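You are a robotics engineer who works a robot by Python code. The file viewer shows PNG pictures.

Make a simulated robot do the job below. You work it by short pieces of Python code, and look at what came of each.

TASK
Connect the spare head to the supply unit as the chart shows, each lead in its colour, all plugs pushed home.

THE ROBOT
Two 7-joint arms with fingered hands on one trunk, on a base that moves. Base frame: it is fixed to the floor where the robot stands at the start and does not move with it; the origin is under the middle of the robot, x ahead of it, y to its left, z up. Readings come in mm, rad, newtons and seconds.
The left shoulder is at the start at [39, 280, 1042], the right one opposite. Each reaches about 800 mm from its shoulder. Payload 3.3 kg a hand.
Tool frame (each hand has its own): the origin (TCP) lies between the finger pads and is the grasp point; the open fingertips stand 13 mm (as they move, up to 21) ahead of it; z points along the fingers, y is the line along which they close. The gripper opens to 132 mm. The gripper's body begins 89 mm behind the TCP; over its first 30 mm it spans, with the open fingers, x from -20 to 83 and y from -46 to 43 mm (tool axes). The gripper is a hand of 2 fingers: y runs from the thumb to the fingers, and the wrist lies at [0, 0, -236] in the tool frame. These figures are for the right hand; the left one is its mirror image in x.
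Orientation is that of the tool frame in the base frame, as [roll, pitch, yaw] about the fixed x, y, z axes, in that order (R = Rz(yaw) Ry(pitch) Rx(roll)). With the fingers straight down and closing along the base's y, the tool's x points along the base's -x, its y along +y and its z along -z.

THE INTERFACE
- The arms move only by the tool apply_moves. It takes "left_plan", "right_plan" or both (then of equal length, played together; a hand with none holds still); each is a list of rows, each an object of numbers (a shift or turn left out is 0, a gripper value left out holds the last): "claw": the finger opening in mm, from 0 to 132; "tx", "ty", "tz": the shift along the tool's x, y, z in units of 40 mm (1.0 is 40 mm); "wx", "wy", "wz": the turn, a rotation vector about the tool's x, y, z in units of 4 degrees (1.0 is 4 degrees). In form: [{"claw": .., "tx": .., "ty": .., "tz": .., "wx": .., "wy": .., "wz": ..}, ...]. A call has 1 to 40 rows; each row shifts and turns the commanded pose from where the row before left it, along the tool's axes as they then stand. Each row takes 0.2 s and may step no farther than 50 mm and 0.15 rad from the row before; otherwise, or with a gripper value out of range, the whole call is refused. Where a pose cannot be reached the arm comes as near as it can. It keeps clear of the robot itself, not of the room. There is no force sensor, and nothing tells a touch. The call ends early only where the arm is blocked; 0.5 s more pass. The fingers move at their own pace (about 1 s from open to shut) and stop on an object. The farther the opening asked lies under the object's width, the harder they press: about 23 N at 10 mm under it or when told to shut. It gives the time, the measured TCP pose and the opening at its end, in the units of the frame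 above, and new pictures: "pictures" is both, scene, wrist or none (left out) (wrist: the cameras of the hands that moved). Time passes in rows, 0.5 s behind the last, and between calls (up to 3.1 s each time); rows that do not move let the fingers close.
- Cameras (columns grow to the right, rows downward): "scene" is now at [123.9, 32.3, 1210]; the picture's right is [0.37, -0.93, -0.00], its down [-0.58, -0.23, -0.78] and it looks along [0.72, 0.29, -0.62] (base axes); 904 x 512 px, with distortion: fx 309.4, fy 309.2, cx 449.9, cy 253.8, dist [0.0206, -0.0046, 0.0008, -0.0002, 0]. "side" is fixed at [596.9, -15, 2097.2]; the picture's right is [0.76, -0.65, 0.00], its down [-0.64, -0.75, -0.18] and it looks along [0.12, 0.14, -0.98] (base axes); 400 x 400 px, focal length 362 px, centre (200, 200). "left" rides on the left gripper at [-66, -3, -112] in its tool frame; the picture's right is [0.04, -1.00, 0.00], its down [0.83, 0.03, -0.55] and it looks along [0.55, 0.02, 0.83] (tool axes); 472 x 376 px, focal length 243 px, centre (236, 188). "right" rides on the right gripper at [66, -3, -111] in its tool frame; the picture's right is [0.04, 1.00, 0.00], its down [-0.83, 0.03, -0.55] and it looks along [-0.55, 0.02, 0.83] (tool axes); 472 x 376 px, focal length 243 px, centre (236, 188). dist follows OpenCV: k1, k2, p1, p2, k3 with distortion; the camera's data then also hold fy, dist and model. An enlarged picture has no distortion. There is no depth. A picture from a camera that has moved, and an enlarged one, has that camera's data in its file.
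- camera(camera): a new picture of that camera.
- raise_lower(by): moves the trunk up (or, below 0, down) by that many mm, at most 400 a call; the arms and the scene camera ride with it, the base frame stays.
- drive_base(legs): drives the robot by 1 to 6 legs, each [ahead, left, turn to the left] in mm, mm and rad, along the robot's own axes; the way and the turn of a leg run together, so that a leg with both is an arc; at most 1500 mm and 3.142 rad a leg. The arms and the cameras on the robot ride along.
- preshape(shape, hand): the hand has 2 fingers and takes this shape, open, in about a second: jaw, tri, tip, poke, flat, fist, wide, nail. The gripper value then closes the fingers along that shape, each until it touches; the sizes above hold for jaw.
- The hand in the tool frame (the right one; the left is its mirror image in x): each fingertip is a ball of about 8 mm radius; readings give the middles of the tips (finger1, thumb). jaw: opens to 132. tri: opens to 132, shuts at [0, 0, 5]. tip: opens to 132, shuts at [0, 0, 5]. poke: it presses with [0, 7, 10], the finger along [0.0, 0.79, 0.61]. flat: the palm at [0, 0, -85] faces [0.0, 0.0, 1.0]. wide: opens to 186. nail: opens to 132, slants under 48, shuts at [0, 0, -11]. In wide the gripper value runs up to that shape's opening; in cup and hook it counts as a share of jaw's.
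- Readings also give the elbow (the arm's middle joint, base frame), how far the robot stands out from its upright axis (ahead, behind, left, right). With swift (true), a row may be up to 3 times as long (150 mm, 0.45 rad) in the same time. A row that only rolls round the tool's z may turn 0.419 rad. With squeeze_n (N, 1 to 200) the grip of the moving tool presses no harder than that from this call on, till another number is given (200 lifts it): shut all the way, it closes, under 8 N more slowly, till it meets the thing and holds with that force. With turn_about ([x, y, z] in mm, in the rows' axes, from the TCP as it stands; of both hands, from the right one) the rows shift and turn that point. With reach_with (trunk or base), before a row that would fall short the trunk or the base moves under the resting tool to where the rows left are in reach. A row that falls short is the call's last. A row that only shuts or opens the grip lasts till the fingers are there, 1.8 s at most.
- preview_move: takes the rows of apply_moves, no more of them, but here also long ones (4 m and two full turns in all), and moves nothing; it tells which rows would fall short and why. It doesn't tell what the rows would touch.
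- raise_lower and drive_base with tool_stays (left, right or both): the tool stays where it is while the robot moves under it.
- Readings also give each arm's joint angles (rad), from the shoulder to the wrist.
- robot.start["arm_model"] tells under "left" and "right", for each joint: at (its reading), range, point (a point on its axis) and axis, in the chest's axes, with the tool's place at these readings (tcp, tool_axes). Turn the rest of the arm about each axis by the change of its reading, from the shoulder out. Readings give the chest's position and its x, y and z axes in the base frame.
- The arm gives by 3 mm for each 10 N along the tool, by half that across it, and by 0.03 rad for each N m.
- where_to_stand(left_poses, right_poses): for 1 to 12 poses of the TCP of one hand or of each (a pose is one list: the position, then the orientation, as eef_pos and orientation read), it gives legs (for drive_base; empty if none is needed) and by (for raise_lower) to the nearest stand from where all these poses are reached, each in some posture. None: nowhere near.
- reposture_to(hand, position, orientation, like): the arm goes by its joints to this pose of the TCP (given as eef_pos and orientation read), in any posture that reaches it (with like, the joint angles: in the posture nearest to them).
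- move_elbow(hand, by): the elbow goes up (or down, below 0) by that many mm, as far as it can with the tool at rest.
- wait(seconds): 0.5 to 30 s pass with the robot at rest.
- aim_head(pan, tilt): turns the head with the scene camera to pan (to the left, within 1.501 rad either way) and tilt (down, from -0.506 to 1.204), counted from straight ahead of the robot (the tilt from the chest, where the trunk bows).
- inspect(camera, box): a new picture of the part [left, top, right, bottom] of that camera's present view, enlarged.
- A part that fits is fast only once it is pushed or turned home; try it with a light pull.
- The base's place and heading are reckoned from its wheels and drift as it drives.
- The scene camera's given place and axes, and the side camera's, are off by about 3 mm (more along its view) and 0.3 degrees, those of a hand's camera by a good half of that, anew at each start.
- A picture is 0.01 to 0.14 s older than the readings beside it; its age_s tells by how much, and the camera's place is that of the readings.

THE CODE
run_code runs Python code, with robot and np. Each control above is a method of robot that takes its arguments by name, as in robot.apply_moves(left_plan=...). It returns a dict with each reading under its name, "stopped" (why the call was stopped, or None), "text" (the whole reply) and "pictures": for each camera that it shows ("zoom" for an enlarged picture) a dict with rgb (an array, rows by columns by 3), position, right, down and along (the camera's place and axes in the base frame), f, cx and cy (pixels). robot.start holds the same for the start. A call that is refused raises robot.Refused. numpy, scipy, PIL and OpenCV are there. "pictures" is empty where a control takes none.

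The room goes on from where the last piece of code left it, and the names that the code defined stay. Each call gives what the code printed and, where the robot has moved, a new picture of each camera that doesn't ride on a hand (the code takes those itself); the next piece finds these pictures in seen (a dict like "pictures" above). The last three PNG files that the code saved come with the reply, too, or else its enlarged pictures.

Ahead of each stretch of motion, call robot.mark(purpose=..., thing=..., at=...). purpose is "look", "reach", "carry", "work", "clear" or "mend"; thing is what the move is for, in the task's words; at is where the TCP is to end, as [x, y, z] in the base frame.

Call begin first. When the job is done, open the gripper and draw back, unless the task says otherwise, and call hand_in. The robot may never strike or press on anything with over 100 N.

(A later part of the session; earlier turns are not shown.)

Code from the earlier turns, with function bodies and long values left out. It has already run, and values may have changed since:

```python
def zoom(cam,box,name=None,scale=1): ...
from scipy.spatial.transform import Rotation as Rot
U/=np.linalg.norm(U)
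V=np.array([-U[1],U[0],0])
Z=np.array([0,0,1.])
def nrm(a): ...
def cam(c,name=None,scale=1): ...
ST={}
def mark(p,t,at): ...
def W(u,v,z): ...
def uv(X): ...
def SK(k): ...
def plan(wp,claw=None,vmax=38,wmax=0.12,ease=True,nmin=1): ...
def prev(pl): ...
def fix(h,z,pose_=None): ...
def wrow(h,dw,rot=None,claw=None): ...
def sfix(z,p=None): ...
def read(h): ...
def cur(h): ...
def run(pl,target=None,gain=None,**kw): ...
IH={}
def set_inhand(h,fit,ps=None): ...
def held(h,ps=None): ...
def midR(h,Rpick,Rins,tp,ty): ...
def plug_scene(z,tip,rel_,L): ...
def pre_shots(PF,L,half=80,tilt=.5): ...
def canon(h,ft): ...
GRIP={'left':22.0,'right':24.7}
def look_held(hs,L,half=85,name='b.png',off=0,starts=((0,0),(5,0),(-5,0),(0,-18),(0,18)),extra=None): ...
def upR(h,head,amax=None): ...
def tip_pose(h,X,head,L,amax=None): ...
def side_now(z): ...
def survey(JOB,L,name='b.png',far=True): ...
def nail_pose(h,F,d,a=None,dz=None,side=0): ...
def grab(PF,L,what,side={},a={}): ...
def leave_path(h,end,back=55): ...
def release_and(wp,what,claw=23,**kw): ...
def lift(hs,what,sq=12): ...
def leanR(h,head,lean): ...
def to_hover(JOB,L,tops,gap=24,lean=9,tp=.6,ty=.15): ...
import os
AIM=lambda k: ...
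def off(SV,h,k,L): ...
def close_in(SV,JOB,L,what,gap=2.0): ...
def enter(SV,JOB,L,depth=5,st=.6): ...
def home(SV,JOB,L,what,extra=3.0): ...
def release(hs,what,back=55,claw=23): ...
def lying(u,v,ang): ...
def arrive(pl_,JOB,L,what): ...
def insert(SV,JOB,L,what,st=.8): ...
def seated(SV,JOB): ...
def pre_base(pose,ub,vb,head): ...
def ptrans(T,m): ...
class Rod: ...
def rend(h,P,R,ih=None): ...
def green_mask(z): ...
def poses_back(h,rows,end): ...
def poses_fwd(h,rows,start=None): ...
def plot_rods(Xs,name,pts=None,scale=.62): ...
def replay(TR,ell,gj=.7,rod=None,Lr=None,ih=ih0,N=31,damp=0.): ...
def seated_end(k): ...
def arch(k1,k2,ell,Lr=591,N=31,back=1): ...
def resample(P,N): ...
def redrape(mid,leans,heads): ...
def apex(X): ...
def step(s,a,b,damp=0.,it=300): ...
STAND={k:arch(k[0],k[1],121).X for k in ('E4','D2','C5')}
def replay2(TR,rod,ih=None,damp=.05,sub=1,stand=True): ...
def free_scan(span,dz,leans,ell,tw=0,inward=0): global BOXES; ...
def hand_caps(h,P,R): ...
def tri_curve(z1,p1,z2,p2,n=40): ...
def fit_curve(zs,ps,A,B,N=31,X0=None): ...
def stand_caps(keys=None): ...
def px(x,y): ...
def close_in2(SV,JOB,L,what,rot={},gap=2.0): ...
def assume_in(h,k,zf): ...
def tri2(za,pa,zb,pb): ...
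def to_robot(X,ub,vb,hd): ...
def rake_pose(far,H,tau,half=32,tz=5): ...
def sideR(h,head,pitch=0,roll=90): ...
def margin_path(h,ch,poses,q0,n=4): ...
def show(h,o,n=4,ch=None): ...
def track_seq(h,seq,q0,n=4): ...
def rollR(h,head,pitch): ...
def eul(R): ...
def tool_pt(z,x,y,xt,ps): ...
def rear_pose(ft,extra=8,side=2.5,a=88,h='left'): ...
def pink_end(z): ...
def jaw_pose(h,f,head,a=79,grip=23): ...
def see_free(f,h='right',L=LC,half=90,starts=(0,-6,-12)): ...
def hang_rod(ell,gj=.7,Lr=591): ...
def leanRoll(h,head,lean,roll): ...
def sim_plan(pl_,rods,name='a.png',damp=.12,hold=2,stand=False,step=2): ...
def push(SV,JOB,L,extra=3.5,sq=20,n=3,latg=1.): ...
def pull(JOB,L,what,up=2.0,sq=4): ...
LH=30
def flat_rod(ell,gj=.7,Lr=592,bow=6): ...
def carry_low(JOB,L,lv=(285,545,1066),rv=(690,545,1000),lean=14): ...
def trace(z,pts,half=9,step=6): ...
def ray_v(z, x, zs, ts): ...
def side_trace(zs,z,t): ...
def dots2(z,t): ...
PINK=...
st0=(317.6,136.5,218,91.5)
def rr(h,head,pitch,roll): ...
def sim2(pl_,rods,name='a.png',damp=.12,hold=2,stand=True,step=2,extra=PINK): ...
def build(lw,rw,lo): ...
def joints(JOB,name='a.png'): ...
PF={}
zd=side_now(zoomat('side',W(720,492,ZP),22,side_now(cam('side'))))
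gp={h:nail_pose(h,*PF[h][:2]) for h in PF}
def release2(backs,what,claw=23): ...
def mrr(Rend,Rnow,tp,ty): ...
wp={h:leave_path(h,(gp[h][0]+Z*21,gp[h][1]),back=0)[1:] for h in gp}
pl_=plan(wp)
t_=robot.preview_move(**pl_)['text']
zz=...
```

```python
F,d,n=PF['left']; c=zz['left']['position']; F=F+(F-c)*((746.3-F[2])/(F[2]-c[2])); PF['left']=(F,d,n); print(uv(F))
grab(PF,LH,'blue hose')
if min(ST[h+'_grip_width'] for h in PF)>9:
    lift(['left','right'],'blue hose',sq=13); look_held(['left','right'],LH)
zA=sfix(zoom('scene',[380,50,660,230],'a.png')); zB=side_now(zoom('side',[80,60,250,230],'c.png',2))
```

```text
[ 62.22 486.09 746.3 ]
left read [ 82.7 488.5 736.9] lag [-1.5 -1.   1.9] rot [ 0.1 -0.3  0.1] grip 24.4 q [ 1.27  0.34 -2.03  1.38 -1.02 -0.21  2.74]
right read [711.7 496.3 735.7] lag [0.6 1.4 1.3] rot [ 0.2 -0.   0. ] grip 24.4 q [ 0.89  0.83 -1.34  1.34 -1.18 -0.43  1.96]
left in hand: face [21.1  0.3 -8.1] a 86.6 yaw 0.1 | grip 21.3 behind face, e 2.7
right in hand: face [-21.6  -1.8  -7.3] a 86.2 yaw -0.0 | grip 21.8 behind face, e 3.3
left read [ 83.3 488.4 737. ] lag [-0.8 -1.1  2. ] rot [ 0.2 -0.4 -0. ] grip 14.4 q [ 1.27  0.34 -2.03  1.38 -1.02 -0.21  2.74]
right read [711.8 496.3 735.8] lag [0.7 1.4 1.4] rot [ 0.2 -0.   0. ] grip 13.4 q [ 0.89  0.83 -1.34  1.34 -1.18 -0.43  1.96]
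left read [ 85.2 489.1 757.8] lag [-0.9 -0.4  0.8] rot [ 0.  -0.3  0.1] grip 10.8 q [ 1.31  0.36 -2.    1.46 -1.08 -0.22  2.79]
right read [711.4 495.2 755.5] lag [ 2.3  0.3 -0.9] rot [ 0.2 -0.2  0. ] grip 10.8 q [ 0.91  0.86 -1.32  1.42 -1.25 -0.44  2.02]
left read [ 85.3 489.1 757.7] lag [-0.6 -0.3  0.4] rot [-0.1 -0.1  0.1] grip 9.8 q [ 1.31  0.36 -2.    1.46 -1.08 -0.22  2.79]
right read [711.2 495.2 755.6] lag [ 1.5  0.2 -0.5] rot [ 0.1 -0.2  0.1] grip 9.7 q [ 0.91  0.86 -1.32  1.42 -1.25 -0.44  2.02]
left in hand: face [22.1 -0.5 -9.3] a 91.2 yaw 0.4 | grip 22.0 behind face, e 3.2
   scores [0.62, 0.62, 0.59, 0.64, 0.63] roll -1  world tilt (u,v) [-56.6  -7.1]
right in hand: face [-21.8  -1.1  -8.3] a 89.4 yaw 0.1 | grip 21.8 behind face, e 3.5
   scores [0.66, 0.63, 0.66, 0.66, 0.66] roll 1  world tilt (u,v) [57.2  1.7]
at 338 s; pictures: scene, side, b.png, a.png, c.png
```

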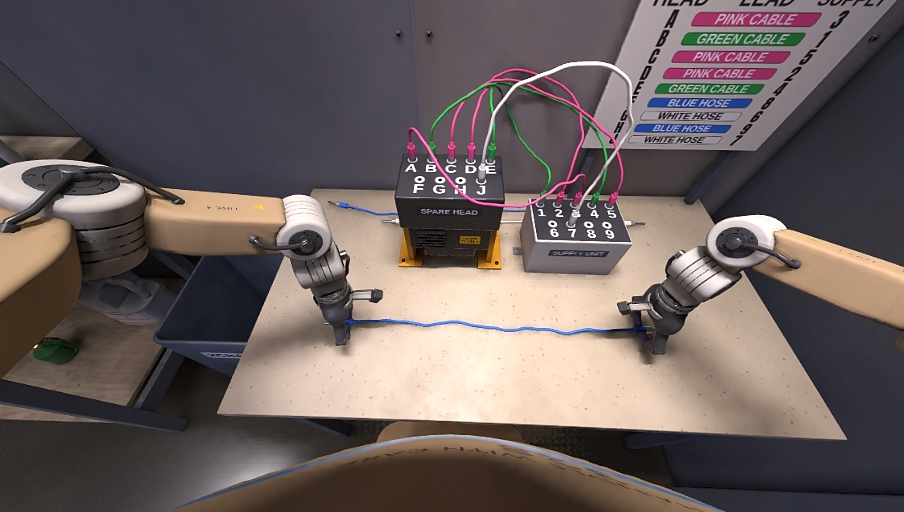

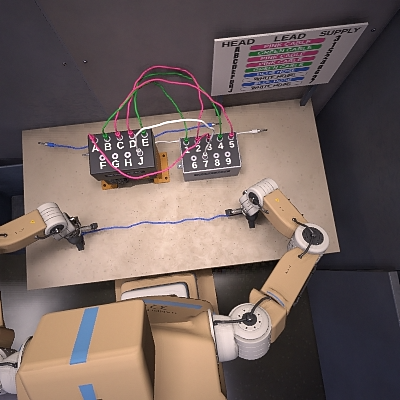

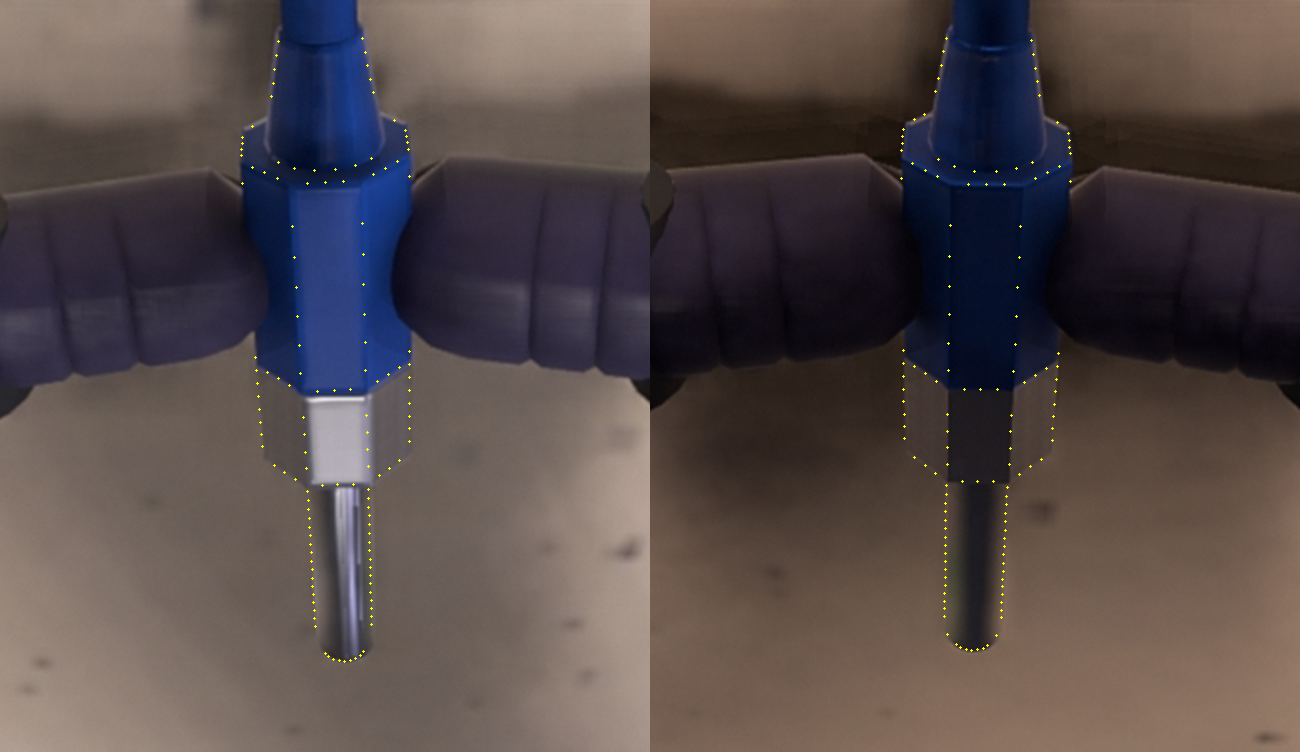

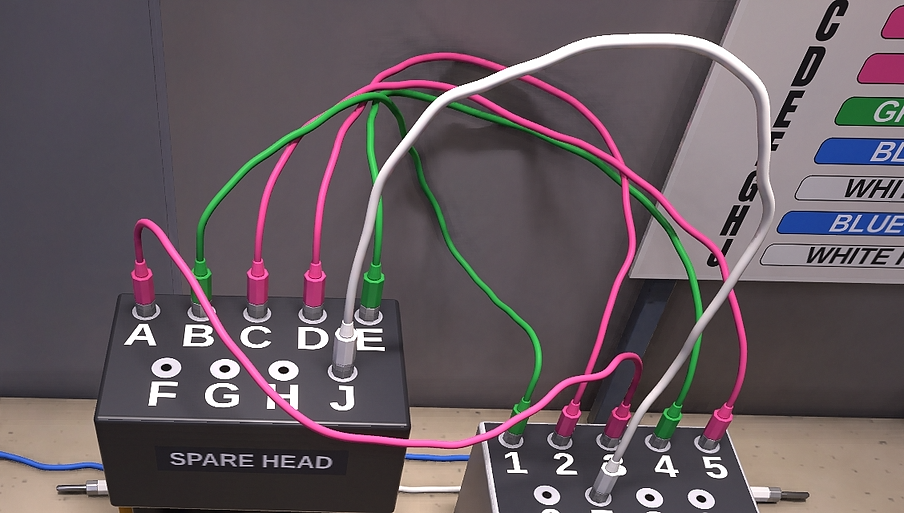

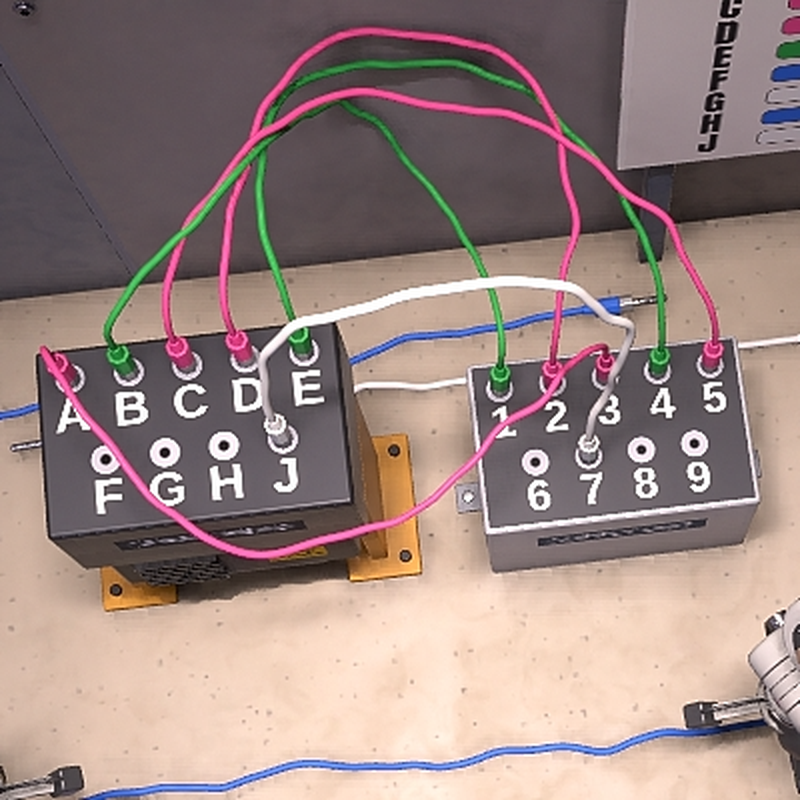

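```python
wa=[(347,322),(356,265),(372,195),(405,140),(440,98),(490,80),(560,50),(630,39),(700,42),(745,72),(764,115),(764,170),(768,215),(740,275),(695,335),(660,395),(617,455)]
wb=np.array([(273,420),(268,395),(265,365),(280,340),(305,321),(360,306),(440,289),(510,282),(575,288),(605,310),(629,326),(622,350),(610,385),(595,415),(588,440)])/2
t=np.linspace(0,1,31); A=np.array([359,695,1032.5]); B=np.array([569.6,695.6,912])
X0=A+np.outer((1-np.cos(np.pi*t))/2,B-A)+np.outer(np.sin(np.pi*t),[30,50,200])
WH=fit_curve([zA,zB],[wa,wb],A,B,X0=X0); print(WH[::2].round().astype(int).tolist())
pa=[(142,260),(140,228),(160,228),(190,275),(230,345),(280,395),(330,432),(400,442),(460,443),(510,420),(560,385),(605,370),(630,355),(638,375),(624,405)]
pb=np.array([(60,360),(45,350),(70,390),(110,445),(165,505),(220,542),(265,555),(340,537),(410,516),(470,465),(510,425),(555,385),(580,355),(600,347),(604,355)])/2
X0,_=resample(list(PINK),31)
PK=fit_curve([zA,zB],[pa,pb],np.array([219,755,1032.5]),np.array([589.6,755.6,912]),X0=X0); print(PK[::2].round().astype(int).tolist())
for e in (122,135,150,170):
    r=arch('J','7',e,Lr=595,back=.3); print(e,r.X[15].round(),r.X[:,2].max().round())
```

```text
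len 599.6398095088381 rms 1.2721396386429111
[[359, 695, 1032], [362, 702, 1076], [369, 702, 1121], [385, 697, 1159], [411, 702, 1176], [434, 702, 1185], [451, 695, 1198], [470, 700, 1199], [492, 700, 1201], [527, 702, 1195], [565, 702, 1162], [586, 687, 1110], [578, 681, 1058], [576, 688, 1012], [574, 691, 963], [570, 696, 912]]
len 602.189977439838 rms 0.8591899409741345
[[219, 755, 1032], [221, 750, 1059], [235, 731, 1074], [248, 700, 1089], [264, 670, 1078], [287, 640, 1056], [324, 614, 1034], [372, 612, 1010], [421, 623, 997], [463, 639, 1004], [492, 665, 1007], [520, 688, 996], [549, 711, 994], [567, 736, 976], [584, 749, 950], [590, 756, 912]]
122 [ 463.  890. 1025.] 1097.0
135 [ 520.  829. 1139.] 1160.0
150 [ 542.  695. 1187.] 1203.0
170 [ 538.  696. 1189.] 1206.0
at 338 s; pictures: none, as the robot has not moved
```

```python
STAND['J7']=resample(list(WH),31)[0]; PINK=PK
JOB={'left':('H',66),'right':('9',105)}
def build2(JOB,lw,rw,lean=(9,9)):
    wp={}
    for (h,(k,hd)),pts,ln in zip(JOB.items(),(lw,rw),lean):
        P,R=cur(h); sg=1 if h=='left' else -1; Ru=upR(h,hd,180); hv=tip_pose(h,SK(k)+Z*24,hd,LH); Rt=leanR(h,hd,ln)
        wp[h]=[(P+Z*45+U*sg*8+V*8,midR(h,R,Ru,.12,0)),(W(*pts[0]),midR(h,R,Ru,.55,.2)),(W(*pts[1]),midR(h,R,Rt,.88,.7)),(W(*pts[2]),Rt),hv]
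    return wp
wp=build2(JOB,[(130,525,950),(205,590,1110),(305,682,1140)],[(700,545,900),(690,625,1010),(655,690,1010)])
pl_=plan(wp,vmax=36,wmax=.115); prev(pl_)
for h in wp: track_seq(h,[(st0,cur(h))]+[(st0,p) for p in wp[h]],ST[h+'_joint angles'],n=6)
rods=[flat_rod(e,Lr=595) for e in (130,150,170)]
outs=sim2(pl_,rods,extra=PK)
TRl=poses_fwd('left',pl_['left_plan']); TRr=poses_fwd('right',pl_['right_plan'])
print([int(np.linalg.norm(rend('left',*a)[0]-rend('right',*b)[0])) for a,b in zip(TRl,TRr)])
print([uv(a[0]+a[1]@(IH['left'][0]+IH['left'][1]*LH)).round().astype(int).tolist() for a in TRl[10:]])
```

```text
rows 24 | every row is in reach
left fingertips at the last pose, as now bent (base frame): [[617.0, 428.0, 1067.0], [632.0, 408.0, 1067.0]]
right fingertips at the last pose, as now bent (base frame): [[926.0, 245.0, 945.0], [903.0, 252.0, 945.0]]
   0 [ 86. 489. 757.] [ 1.24  0.37 -1.88  1.41 -1.15 -0.28  2.72] m 0.25 e 0.1 elbow [ -49.  410. 1157.]
   1 [ 94. 497. 802.] [ 1.3   0.57 -1.79  1.61 -1.08 -0.2   2.67] m 0.29 e 0.0 elbow [-103.  395. 1181.]
   2 [130. 525. 950.] [ 1.18  1.07 -1.47  1.93 -0.64  0.13  2.65] m 0.35 e 0.0 elbow [-209.  296. 1198.]
   3 [ 205.  590. 1110.] [ 0.72  0.8  -0.69  2.28 -0.67 -0.61  2.98] m 0.03 e 0.6 elbow [-162.  302. 1110.]
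   4 [ 305.  682. 1140.] [ 0.71  0.17 -0.96  1.89  0.33 -0.95  2.  ] m 0.11 e 0.3 elbow [   6.  348. 1048.]
   5 [ 322.  703. 1067.] [ 0.62  0.13 -1.1   1.55  0.53 -0.43  1.99] m 0.53 e 0.0 elbow [  21.  326. 1028.]
   0 [710. 495. 756.] [ 1.09  0.86 -1.63  1.44 -1.12 -0.32  2.1 ] m 0.26 e 0.0 elbow [ 795.  355. 1158.]
   1 [702. 503. 801.] [ 1.24  0.98 -1.71  1.5  -1.07 -0.05  2.06] m 0.36 e 0.0 elbow [ 820.  344. 1194.]
   2 [700. 545. 900.] [ 1.19  1.17 -1.58  1.19 -0.86  0.78  1.98] m 0.44 e 0.0 elbow [ 851.  301. 1207.]
   3 [ 690.  625. 1010.] [ 0.73  1.45 -1.25  1.75  0.09  0.31  2.82] m 0.18 e 0.0 elbow [ 882.  220. 1221.]
   4 [ 655.  690. 1010.] [ 0.48  1.13 -1.04  1.83  0.38 -0.28  2.66] m 0.18 e 0.0 elbow [ 848.  251. 1136.]
   5 [649. 704. 946.] [ 0.37  0.83 -1.    1.42  0.58  0.07  2.54] m 0.38 e 0.0 elbow [ 794.  258. 1066.]
130 twist 28 mid [[397, 537, 741], [398, 514, 762], [405, 556, 871], [417, 626, 996], [439, 697, 1117], [482, 832, 1169], [513, 820, 1162]] 
   over pink [(12, 428, -2), (14, 294, 66), (16, 526, 109), (18, 274, 129)]
150 twist 8 mid [[397, 537, 741], [398, 519, 765], [406, 583, 903], [425, 625, 1060], [452, 673, 1172], [512, 763, 1255], [530, 705, 1217]] 
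   over pink [(12, 428, 63), (14, 305, 106), (16, 501, 157), (18, 274, 142), (20, 587, 263), (22, 565, 241), (24, 539, 218), (26, 526, 223)]
170 twist 8 mid [[397, 538, 741], [398, 528, 769], [410, 584, 962], [429, 606, 1084], [457, 655, 1187], [517, 732, 1270], [529, 696, 1218]] 
   over pink [(12, 355, 79), (14, 456, 139), (16, 480, 172), (18, 539, 215), (20, 565, 261), (22, 549, 241), (24, 526, 224), (26, 526, 224)]
[582, 580, 574, 570, 569, 568, 566, 563, 561, 559, 554, 548, 539, 530, 520, 509, 498, 474, 443, 411, 382, 364, 355, 352, 351]
[[98, 514, 933], [110, 520, 958], [123, 528, 984], [138, 537, 1009], [153, 546, 1032], [169, 557, 1051], [186, 568, 1062], [211, 589, 1072], [238, 612, 1080], [266, 636, 1086], [291, 659, 1090], [308, 679, 1080], [316, 691, 1048], [319, 694, 1026], [319, 695, 1015]]
at 338 s; pictures: scene, side, a.png
```

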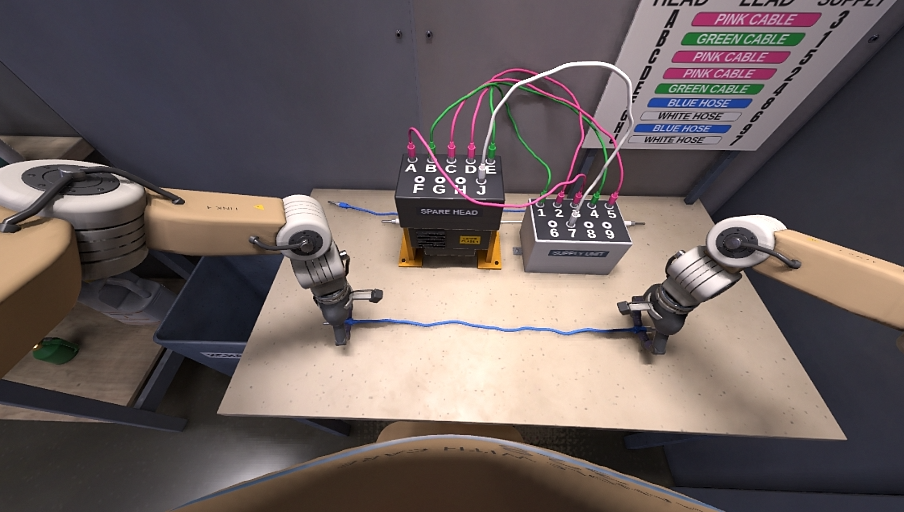

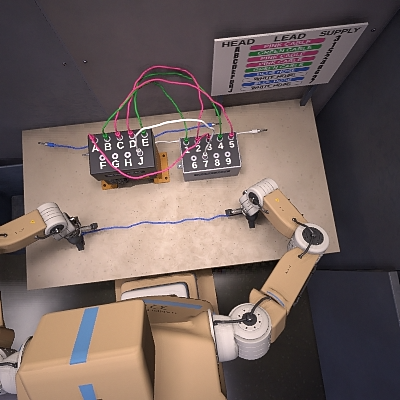

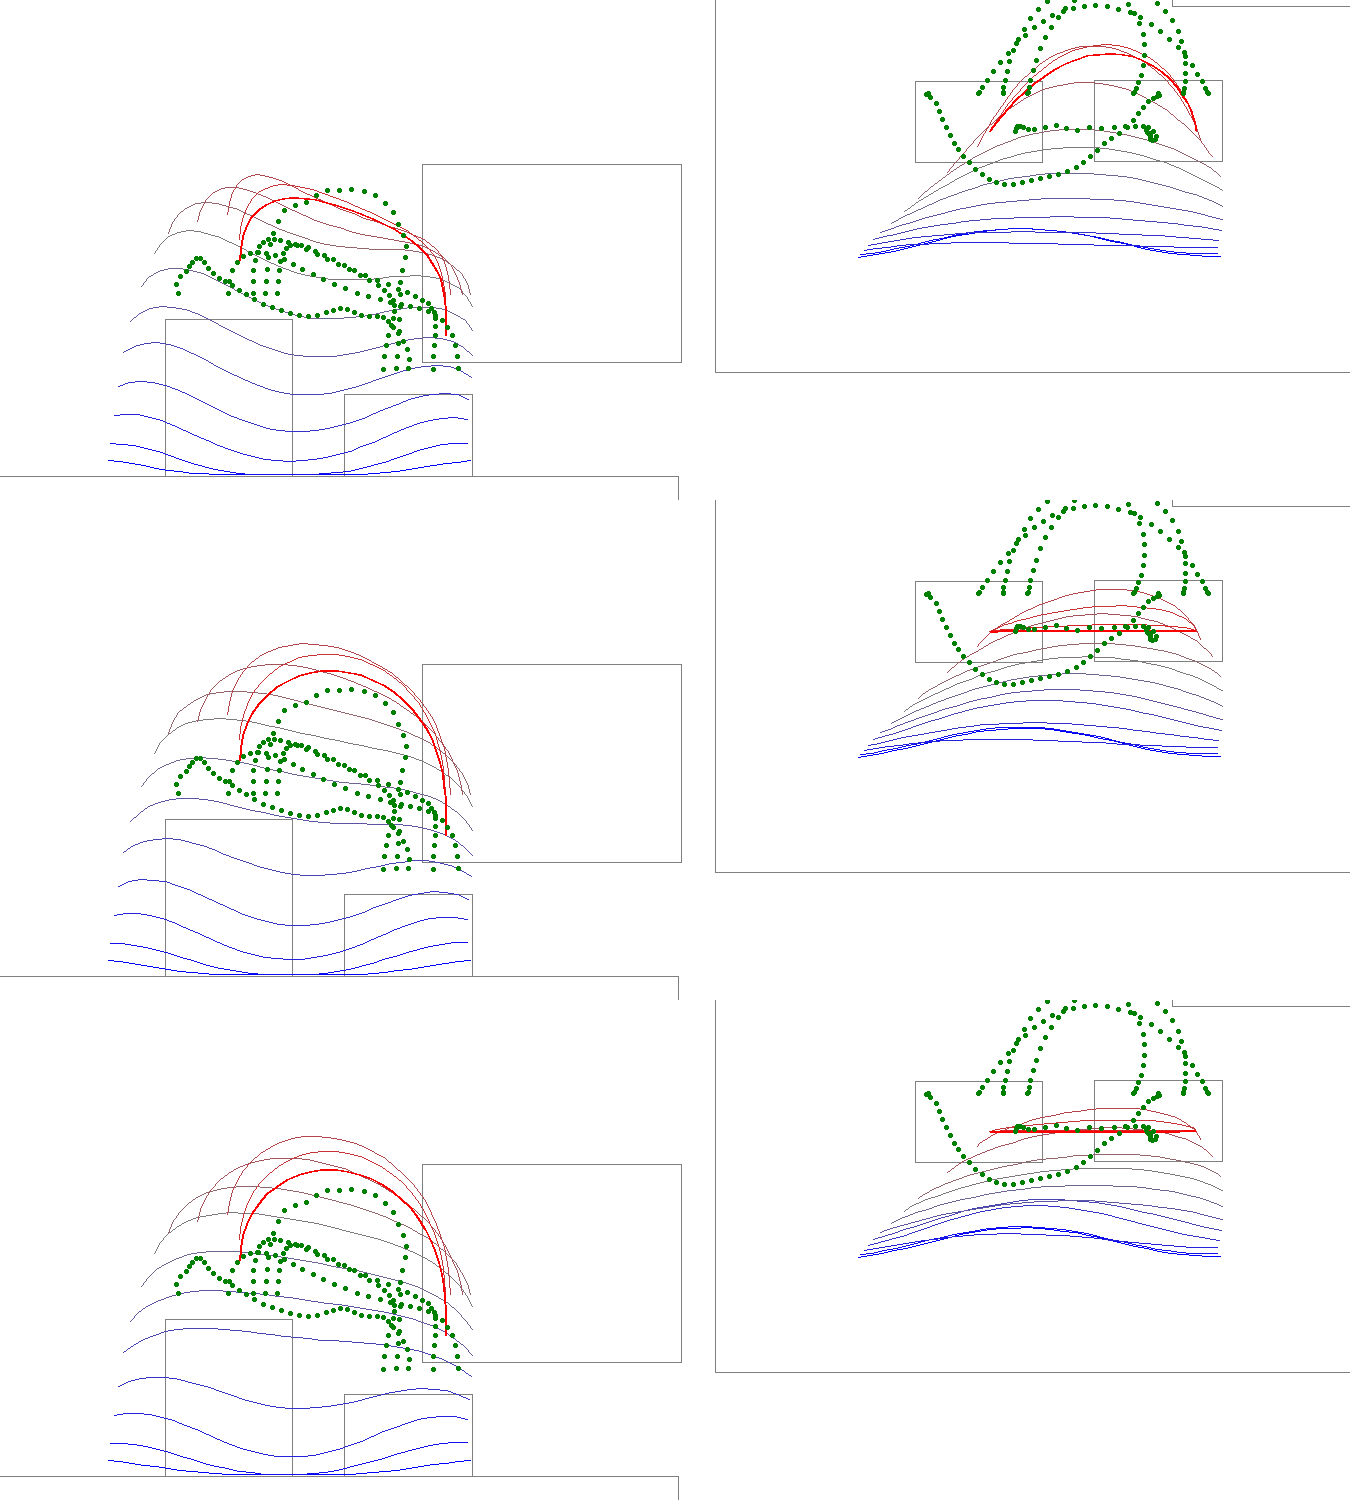

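```python
def build2(JOB,lw,rw,lean=(7,7),par=((.55,.15),(.84,.58))):
    wp={}
    for (h,(k,hd)),pts,ln in zip(JOB.items(),(lw,rw),lean):
        P,R=cur(h); sg=1 if h=='left' else -1; Ru=upR(h,hd,180); hv=tip_pose(h,SK(k)+Z*24,hd,LH); Rt=leanR(h,hd,ln)
        wp[h]=[(P+Z*45+U*sg*8+V*4,midR(h,R,Ru,.12,0)),(W(*pts[0]),midR(h,R,Ru,*par[0])),(W(*pts[1]),midR(h,R,Ru,*par[1])),(W(*pts[2]),Rt),hv]
    return wp
wp=build2(JOB,[(125,512,965),(195,580,1130),(302,682,1152)],[(700,528,915),(695,612,1035),(657,688,1020)])
for h in wp: track_seq(h,[(st0,cur(h))]+[(st0,p) for p in wp[h]],ST[h+'_joint angles'],n=6)
for vm in (33,39,36):
    pl_=plan(wp,vmax=vm,wmax=.115); print(robot.preview_move(**pl_)['text'].split('\n')[0][:200])
outs=sim2(pl_,rods,extra=PK); os.remove('a.png')
```

```text
0 [ 86. 489. 757.] [ 1.24  0.37 -1.88  1.41 -1.15 -0.28  2.72] m 0.25 e 0.1 elbow [ -49.  410. 1157.]
   1 [ 94. 493. 802.] [ 1.3   0.58 -1.79  1.63 -1.08 -0.21  2.67] m 0.29 e 0.0 elbow [-105.  394. 1180.]
   2 [125. 512. 965.] [ 1.22  1.11 -1.47  1.97 -0.68  0.18  2.64] m 0.34 e 0.0 elbow [-215.  289. 1209.]
   3 [ 195.  580. 1130.] [ 0.87  1.01 -0.93  2.27 -0.41 -0.34  2.94] m 0.06 e 0.3 elbow [-201.  287. 1160.]
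   4 [ 302.  682. 1152.] [ 0.81  0.24 -1.08  1.91  0.38 -0.94  2.11] m 0.10 e 0.2 elbow [ -14.  364. 1068.]
   5 [ 322.  703. 1067.] [ 0.7   0.16 -1.23  1.54  0.6  -0.47  2.08] m 0.56 e 0.0 elbow [  11.  341. 1041.]
   0 [710. 495. 756.] [ 1.09  0.86 -1.63  1.44 -1.12 -0.32  2.1 ] m 0.26 e 0.0 elbow [ 795.  355. 1158.]
   1 [702. 499. 801.] [ 1.23  0.99 -1.71  1.52 -1.06 -0.06  2.06] m 0.36 e 0.0 elbow [ 822.  341. 1194.]
   2 [700. 528. 915.] [ 1.26  1.2  -1.63  1.24 -0.94  0.8   1.92] m 0.43 e 0.0 elbow [ 856.  296. 1218.]
   3 [ 695.  612. 1035.] [ 0.77  1.46 -1.26  1.63  0.09  0.61  2.81] m 0.19 e 0.0 elbow [ 883.  219. 1225.]
   4 [ 657.  688. 1020.] [ 0.48  1.14 -1.05  1.84  0.43 -0.26  2.65] m 0.17 e 0.0 elbow [ 850.  249. 1139.]
   5 [649. 704. 946.] [ 0.37  0.84 -1.02  1.42  0.59  0.07  2.55] m 0.38 e 0.0 elbow [ 795.  259. 1067.]
every row is in reach
every row is in reach
every row is in reach
130 twist 28 mid [[397, 537, 741], [398, 507, 764], [403, 537, 888], [416, 595, 1027], [443, 668, 1154], [484, 809, 1198], [514, 817, 1175]] 
   over pink [(14, 456, 93), (16, 294, 151), (18, 274, 157)]
150 twist 8 mid [[397, 537, 741], [398, 512, 767], [404, 561, 916], [424, 590, 1087], [453, 634, 1196], [509, 730, 1272], [531, 709, 1226]] 
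   over pink [(14, 355, 155), (16, 456, 193), (18, 283, 178), (20, 557, 257), (22, 565, 264), (24, 549, 221), (26, 539, 218)]
170 twist 8 mid [[397, 538, 741], [398, 520, 771], [409, 563, 976], [427, 575, 1102], [455, 624, 1203], [511, 709, 1280], [530, 699, 1227]] 
   over pink [(16, 398, 213), (18, 501, 239), (20, 549, 266), (22, 549, 264), (24, 539, 226), (26, 526, 224)]
at 338 s; pictures: scene, side
```

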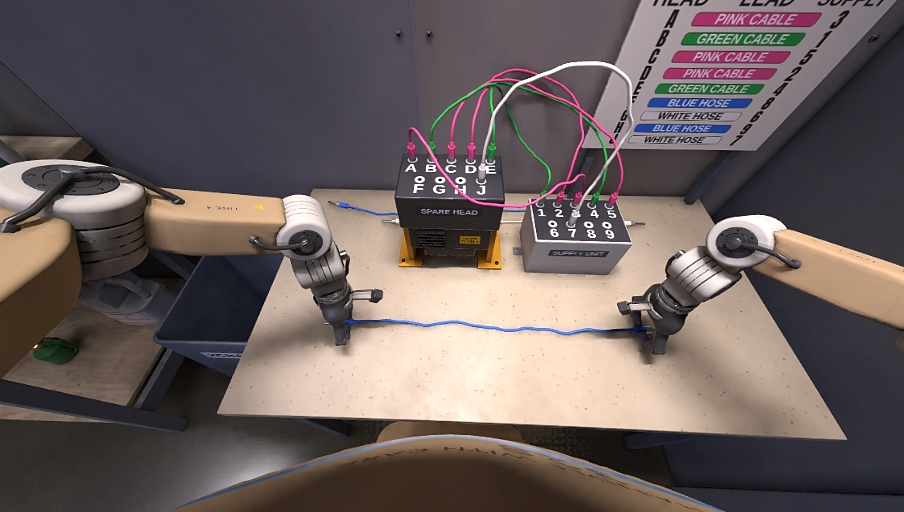

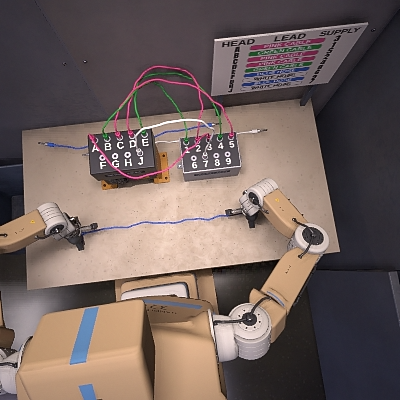

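```python
SV=arrive(pl_,JOB,LH,'blue hose')
```

```text
left read [ 321.6  704.6 1065.7] lag [-0.4  1.2 -1.1] rot [-0.1  0.2  0. ] grip 8.6 q [ 0.85  0.21 -1.46  1.53  0.71 -0.56  2.25]
right read [649.1 704.5 945.7] lag [0.6 0.4 0. ] rot [0.2 0.2 0. ] grip 9.2 q [ 0.14  0.67 -0.48  1.47  0.22  0.14  2.27]
left in hand: face [ 20.3  -0.5 -13.3] a 97.5 yaw 0.9 | grip 20.3 behind face, e 1.4
   scores [0.74, 0.74, 0.74, 0.73, 0.74] roll 1  world tilt (u,v) [-3.1 -5.6]
right in hand: face [-21.8  -1.2 -10.2] a 95.0 yaw 0.2 | grip 21.6 behind face, e 3.7
   scores [0.73, 0.74, 0.73, 0.73, 0.74] roll 1  world tilt (u,v) [ 1.4 -5.3]
left dh [ 0.2 -3.9  3. ] | hand tip [-4.1 -1.5 21.7] face z 51.5 tilt [-3.3 -5.7] | all tip [-4.  -1.3 21.5] face z 51.3 tilt [-3.5 -6.1]
left in hand: face [ 20.7  -0.4 -12.8] a 98.0 yaw 1.0 | grip 20.6 behind face, e 2.1
right dh [ 1.1 -0.6  1.9] | hand tip [ 0.6 -3.5 22.1] face z 52.0 tilt [ 1.4 -5.1] | all tip [ 1.  -5.1 24.2] face z 54.0 tilt [ 1.2 -4.9]
right in hand: face [-19.8  -1.2 -12. ] a 94.6 yaw 0.2 | grip 19.8 behind face, e 1.6
at 344 s; pictures: scene, side, b.png
```

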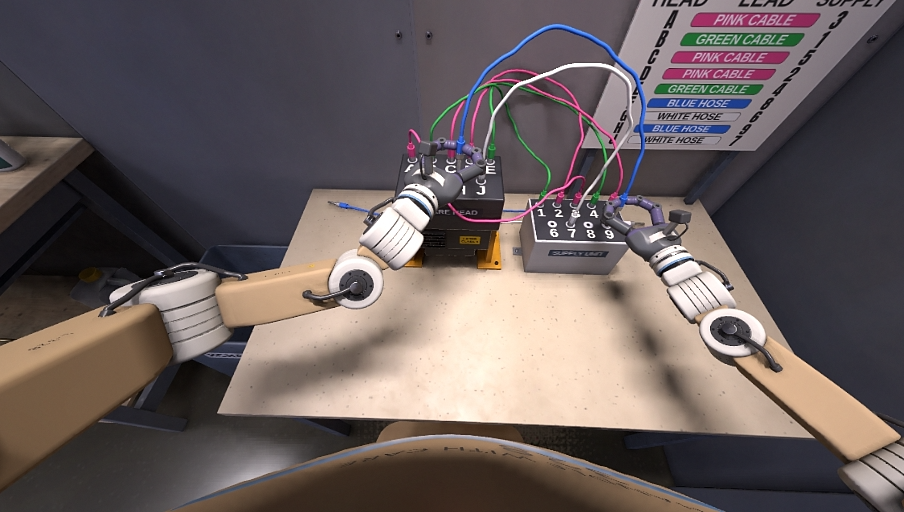

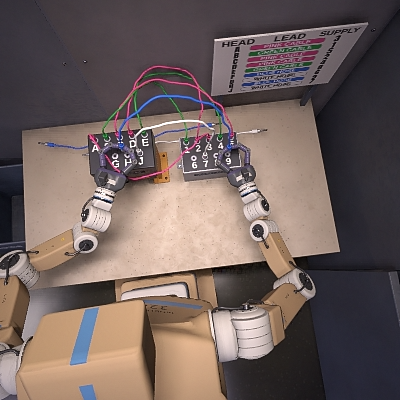

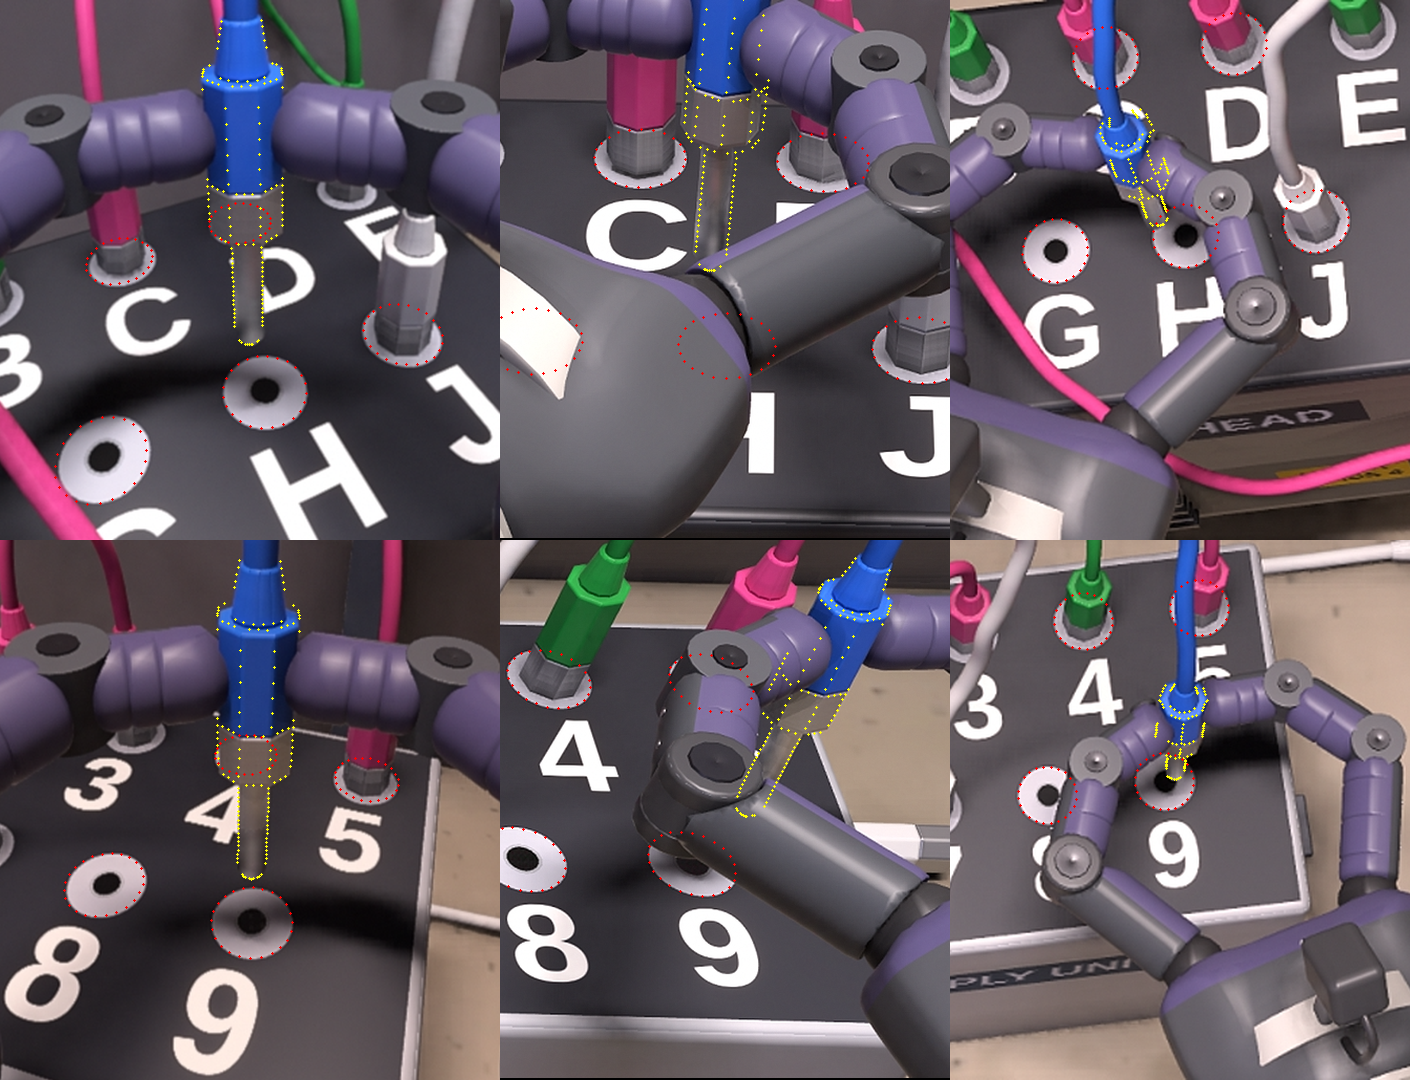

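```python
def nudge(h,t,tilt=0):
    """shift the in-hand estimate t mm toward the hand camera"""
    F,d,n=held(h,read(h)); c=fix(h,cam(h),read(h))['position']; set_inhand(h,(F+nrm(c-F)*t,d,n),read(h))
nudge('left',3.5)
SV=survey(JOB,LH)
```

```text
left in hand: face [ 18.4  -0.5 -15.5] a 98.0 yaw 1.0 | grip 18.7 behind face, e -0.9
left dh [ 0.2 -4.   3.1] | hand tip [-4.2 -1.7 22.1] face z 52.0 tilt [-3.  -5.1] | all tip [-4.5 -2.5 23. ] face z 52.9 tilt [-3.  -5.3]
left in hand: face [ 19.   -0.4 -14.6] a 97.1 yaw 0.9 | grip 19.1 behind face, e -0.2
right dh [ 1.1 -0.7  2. ] | hand tip [ 0.7 -3.6 22.5] face z 52.4 tilt [ 1.3 -4.6] | all tip [ 1.1 -5.  24.1] face z 54.0 tilt [ 1.2 -4.8]
right in hand: face [-19.8  -1.2 -12. ] a 94.5 yaw 0.2 | grip 19.7 behind face, e 1.6
at 344 s; pictures: b.png
```

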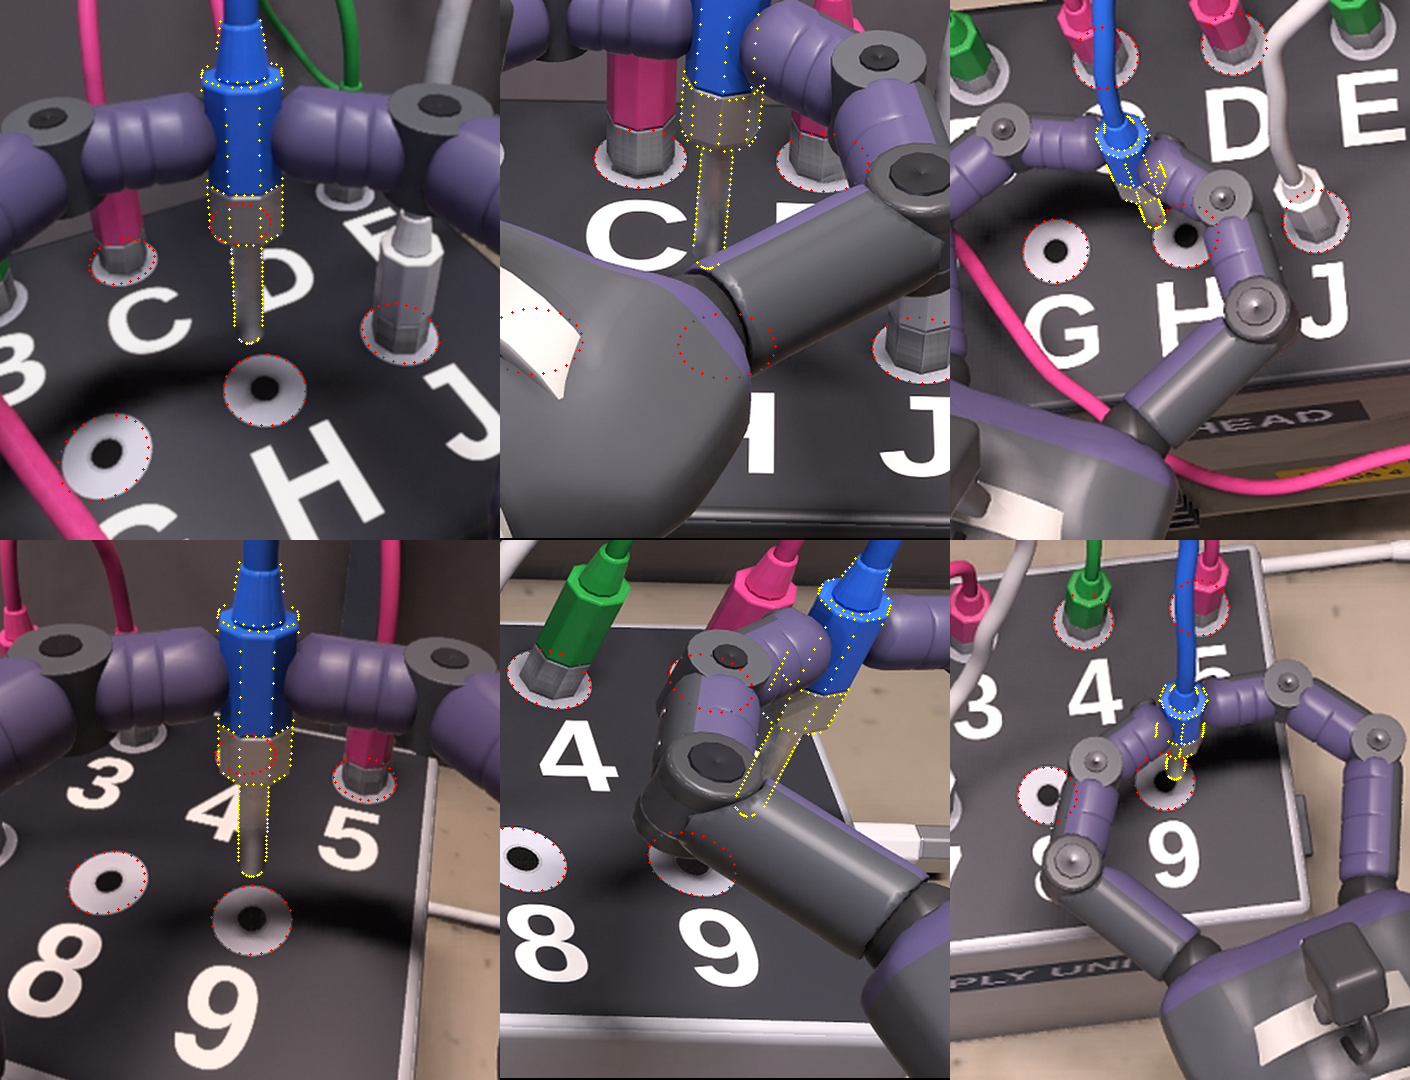

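```python
SV=close_in(SV,JOB,LH,'blue hose')
```

```text
left read [ 326.   708.5 1044.9] lag [-0.2  1.3 -0.1] rot [-0.1  0.1  0.1] grip 8.6 q [ 0.82  0.18 -1.46  1.45  0.71 -0.5   2.26]
right read [648.3 708.3 923.7] lag [ 0.4 -1.7  0.1] rot [-0.1  0.   0. ] grip 9.2 q [ 0.17  0.62 -0.5   1.35  0.22  0.21  2.25]
left dh [ 0.9 -1.5  1.4] | hand tip [-0.5 -0.2  2.9] face z 32.7 tilt [-3.3 -5.7] | all tip [-0.9 -1.3  4.2] face z 34.0 tilt [-3.1 -5.5]
left in hand: face [ 18.8  -0.4 -14.8] a 97.2 yaw 0.9 | grip 19.0 behind face, e -0.5
right dh [ 1.  -1.8  1.9] | hand tip [-0.1  1.   0.5] face z 30.4 tilt [ 1.2 -5.2] | all tip [-0.   0.4  1.4] face z 31.3 tilt [ 1.  -4.5]
right in hand: face [-20.6  -1.2 -11.6] a 94.0 yaw 0.0 | grip 20.5 behind face, e 1.9
at 345 s; pictures: scene, side, b.png
```

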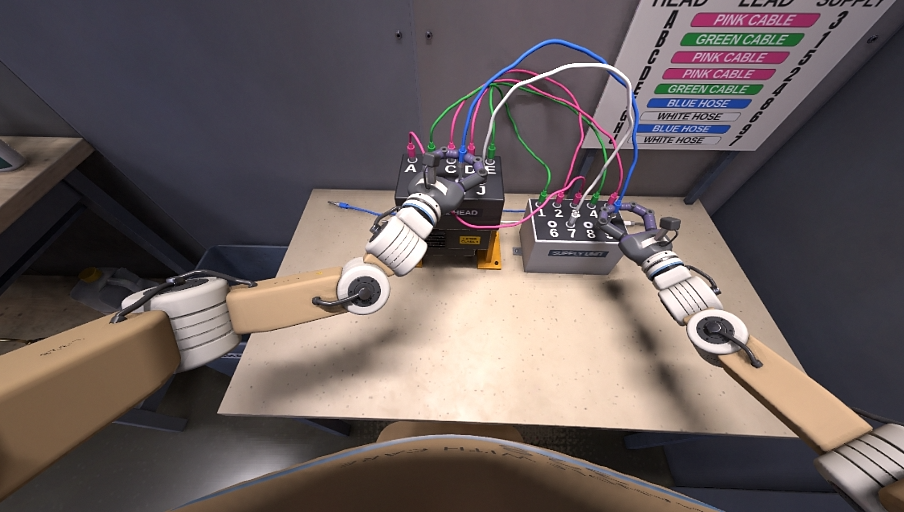

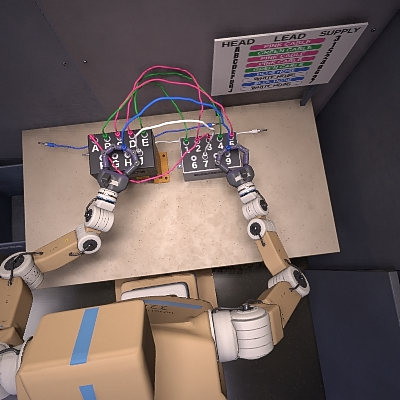

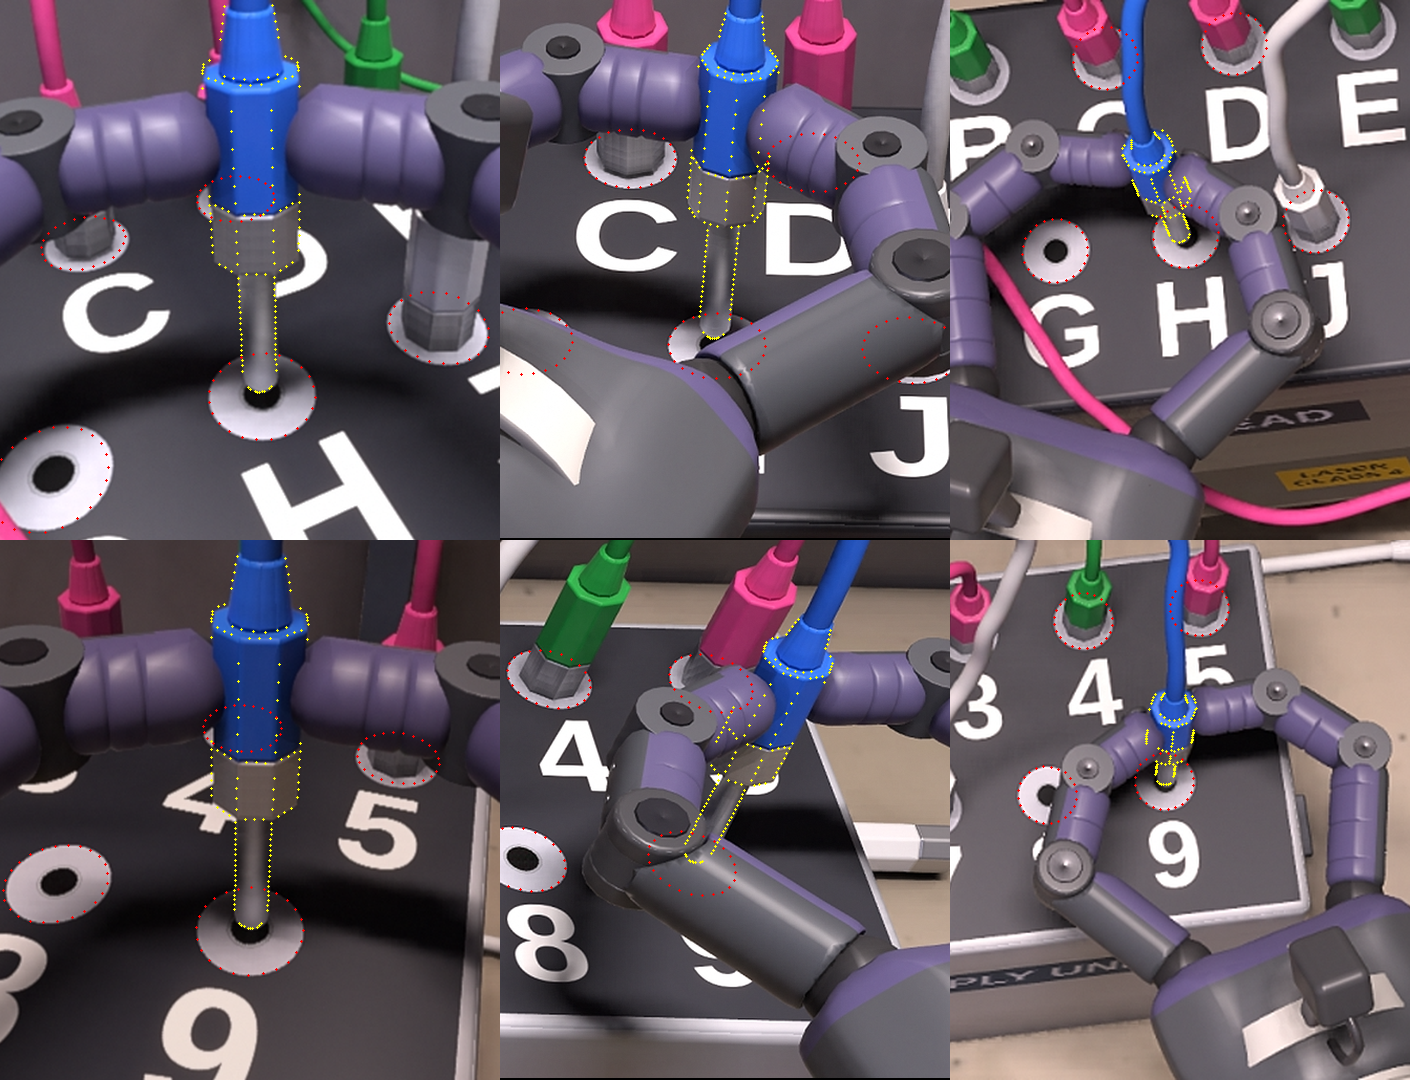

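```python
def enter2(SV,JOB,L,depth=7,st=.85,latg=1.):
    pl_={}
    for h,(k,hd) in JOB.items():
        dlt,d=off(SV,h,k,L); lat=(dlt-Z*dlt[2])*latg; gap=-dlt[2]; straight=(d-Z*d[2])*(L+GRIP[h]); g1=max(0,gap-2)*.7
        pl_[h+'_plan']=[wrow(h,lat-Z*g1),wrow(h,-Z*(gap-g1-.5)),wrow(h,-Z*2.5),wrow(h,-Z*2+straight*st*.3),wrow(h,-Z*(depth-4)+straight*st*.7)]
    run(pl_)
    for h,(k,hd) in JOB.items():
        F,d,n=held(h,read(h)); g=F-d*GRIP[h]; d2=nrm(d*.25-Z*.75); set_inhand(h,canon(h,(g+d2*GRIP[h],d2,n)),read(h))
    return survey(JOB,L-depth-8)
SV=enter2(SV,JOB,LH,latg=.85)
```

```text
left read [ 323.7  703.6 1034.9] lag [-0.9 -1.1  1.1] rot [-0.1  0.1  0.1] grip 8.7 q [ 0.81  0.18 -1.49  1.43  0.74 -0.48  2.28]
right read [648.8 705.9 914.2] lag [ 0.1 -0.8 -0.9] rot [ 0.1  0.  -0.1] grip 9.1 q [ 0.17  0.61 -0.5   1.32  0.22  0.25  2.25]
left in hand: face [ 19.   -0.6 -13.1] a 92.5 yaw 0.5 | grip 19.0 behind face, e 1.3
right in hand: face [-20.6  -1.2 -10.3] a 90.7 yaw 0.2 | grip 20.6 behind face, e 3.2
left dh [-0.2 -3.4  2. ] | hand tip [0.5 1.2 7.1] face z 22.1 tilt [-1.1 -0.9] | all tip [0.5 1.  7.6] face z 22.6 tilt [-0.7 -0.4]
left in hand: face [ 19.6  -0.4 -12.1] a 91.6 yaw 0.8 | grip 19.6 behind face, e 0.5
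right dh [ 0.3 -1.2  1.8] | hand tip [-0.3  1.9  5.9] face z 20.9 tilt [-0.1 -1.3] | all tip [-0.1  1.3  7. ] face z 22.0 tilt [-0.5 -0.3]
right in hand: face [-20.4  -1.4  -9.9] a 89.7 yaw -0.3 | grip 20.5 behind face, e 2.0
at 348 s; pictures: scene, side, b.png
```

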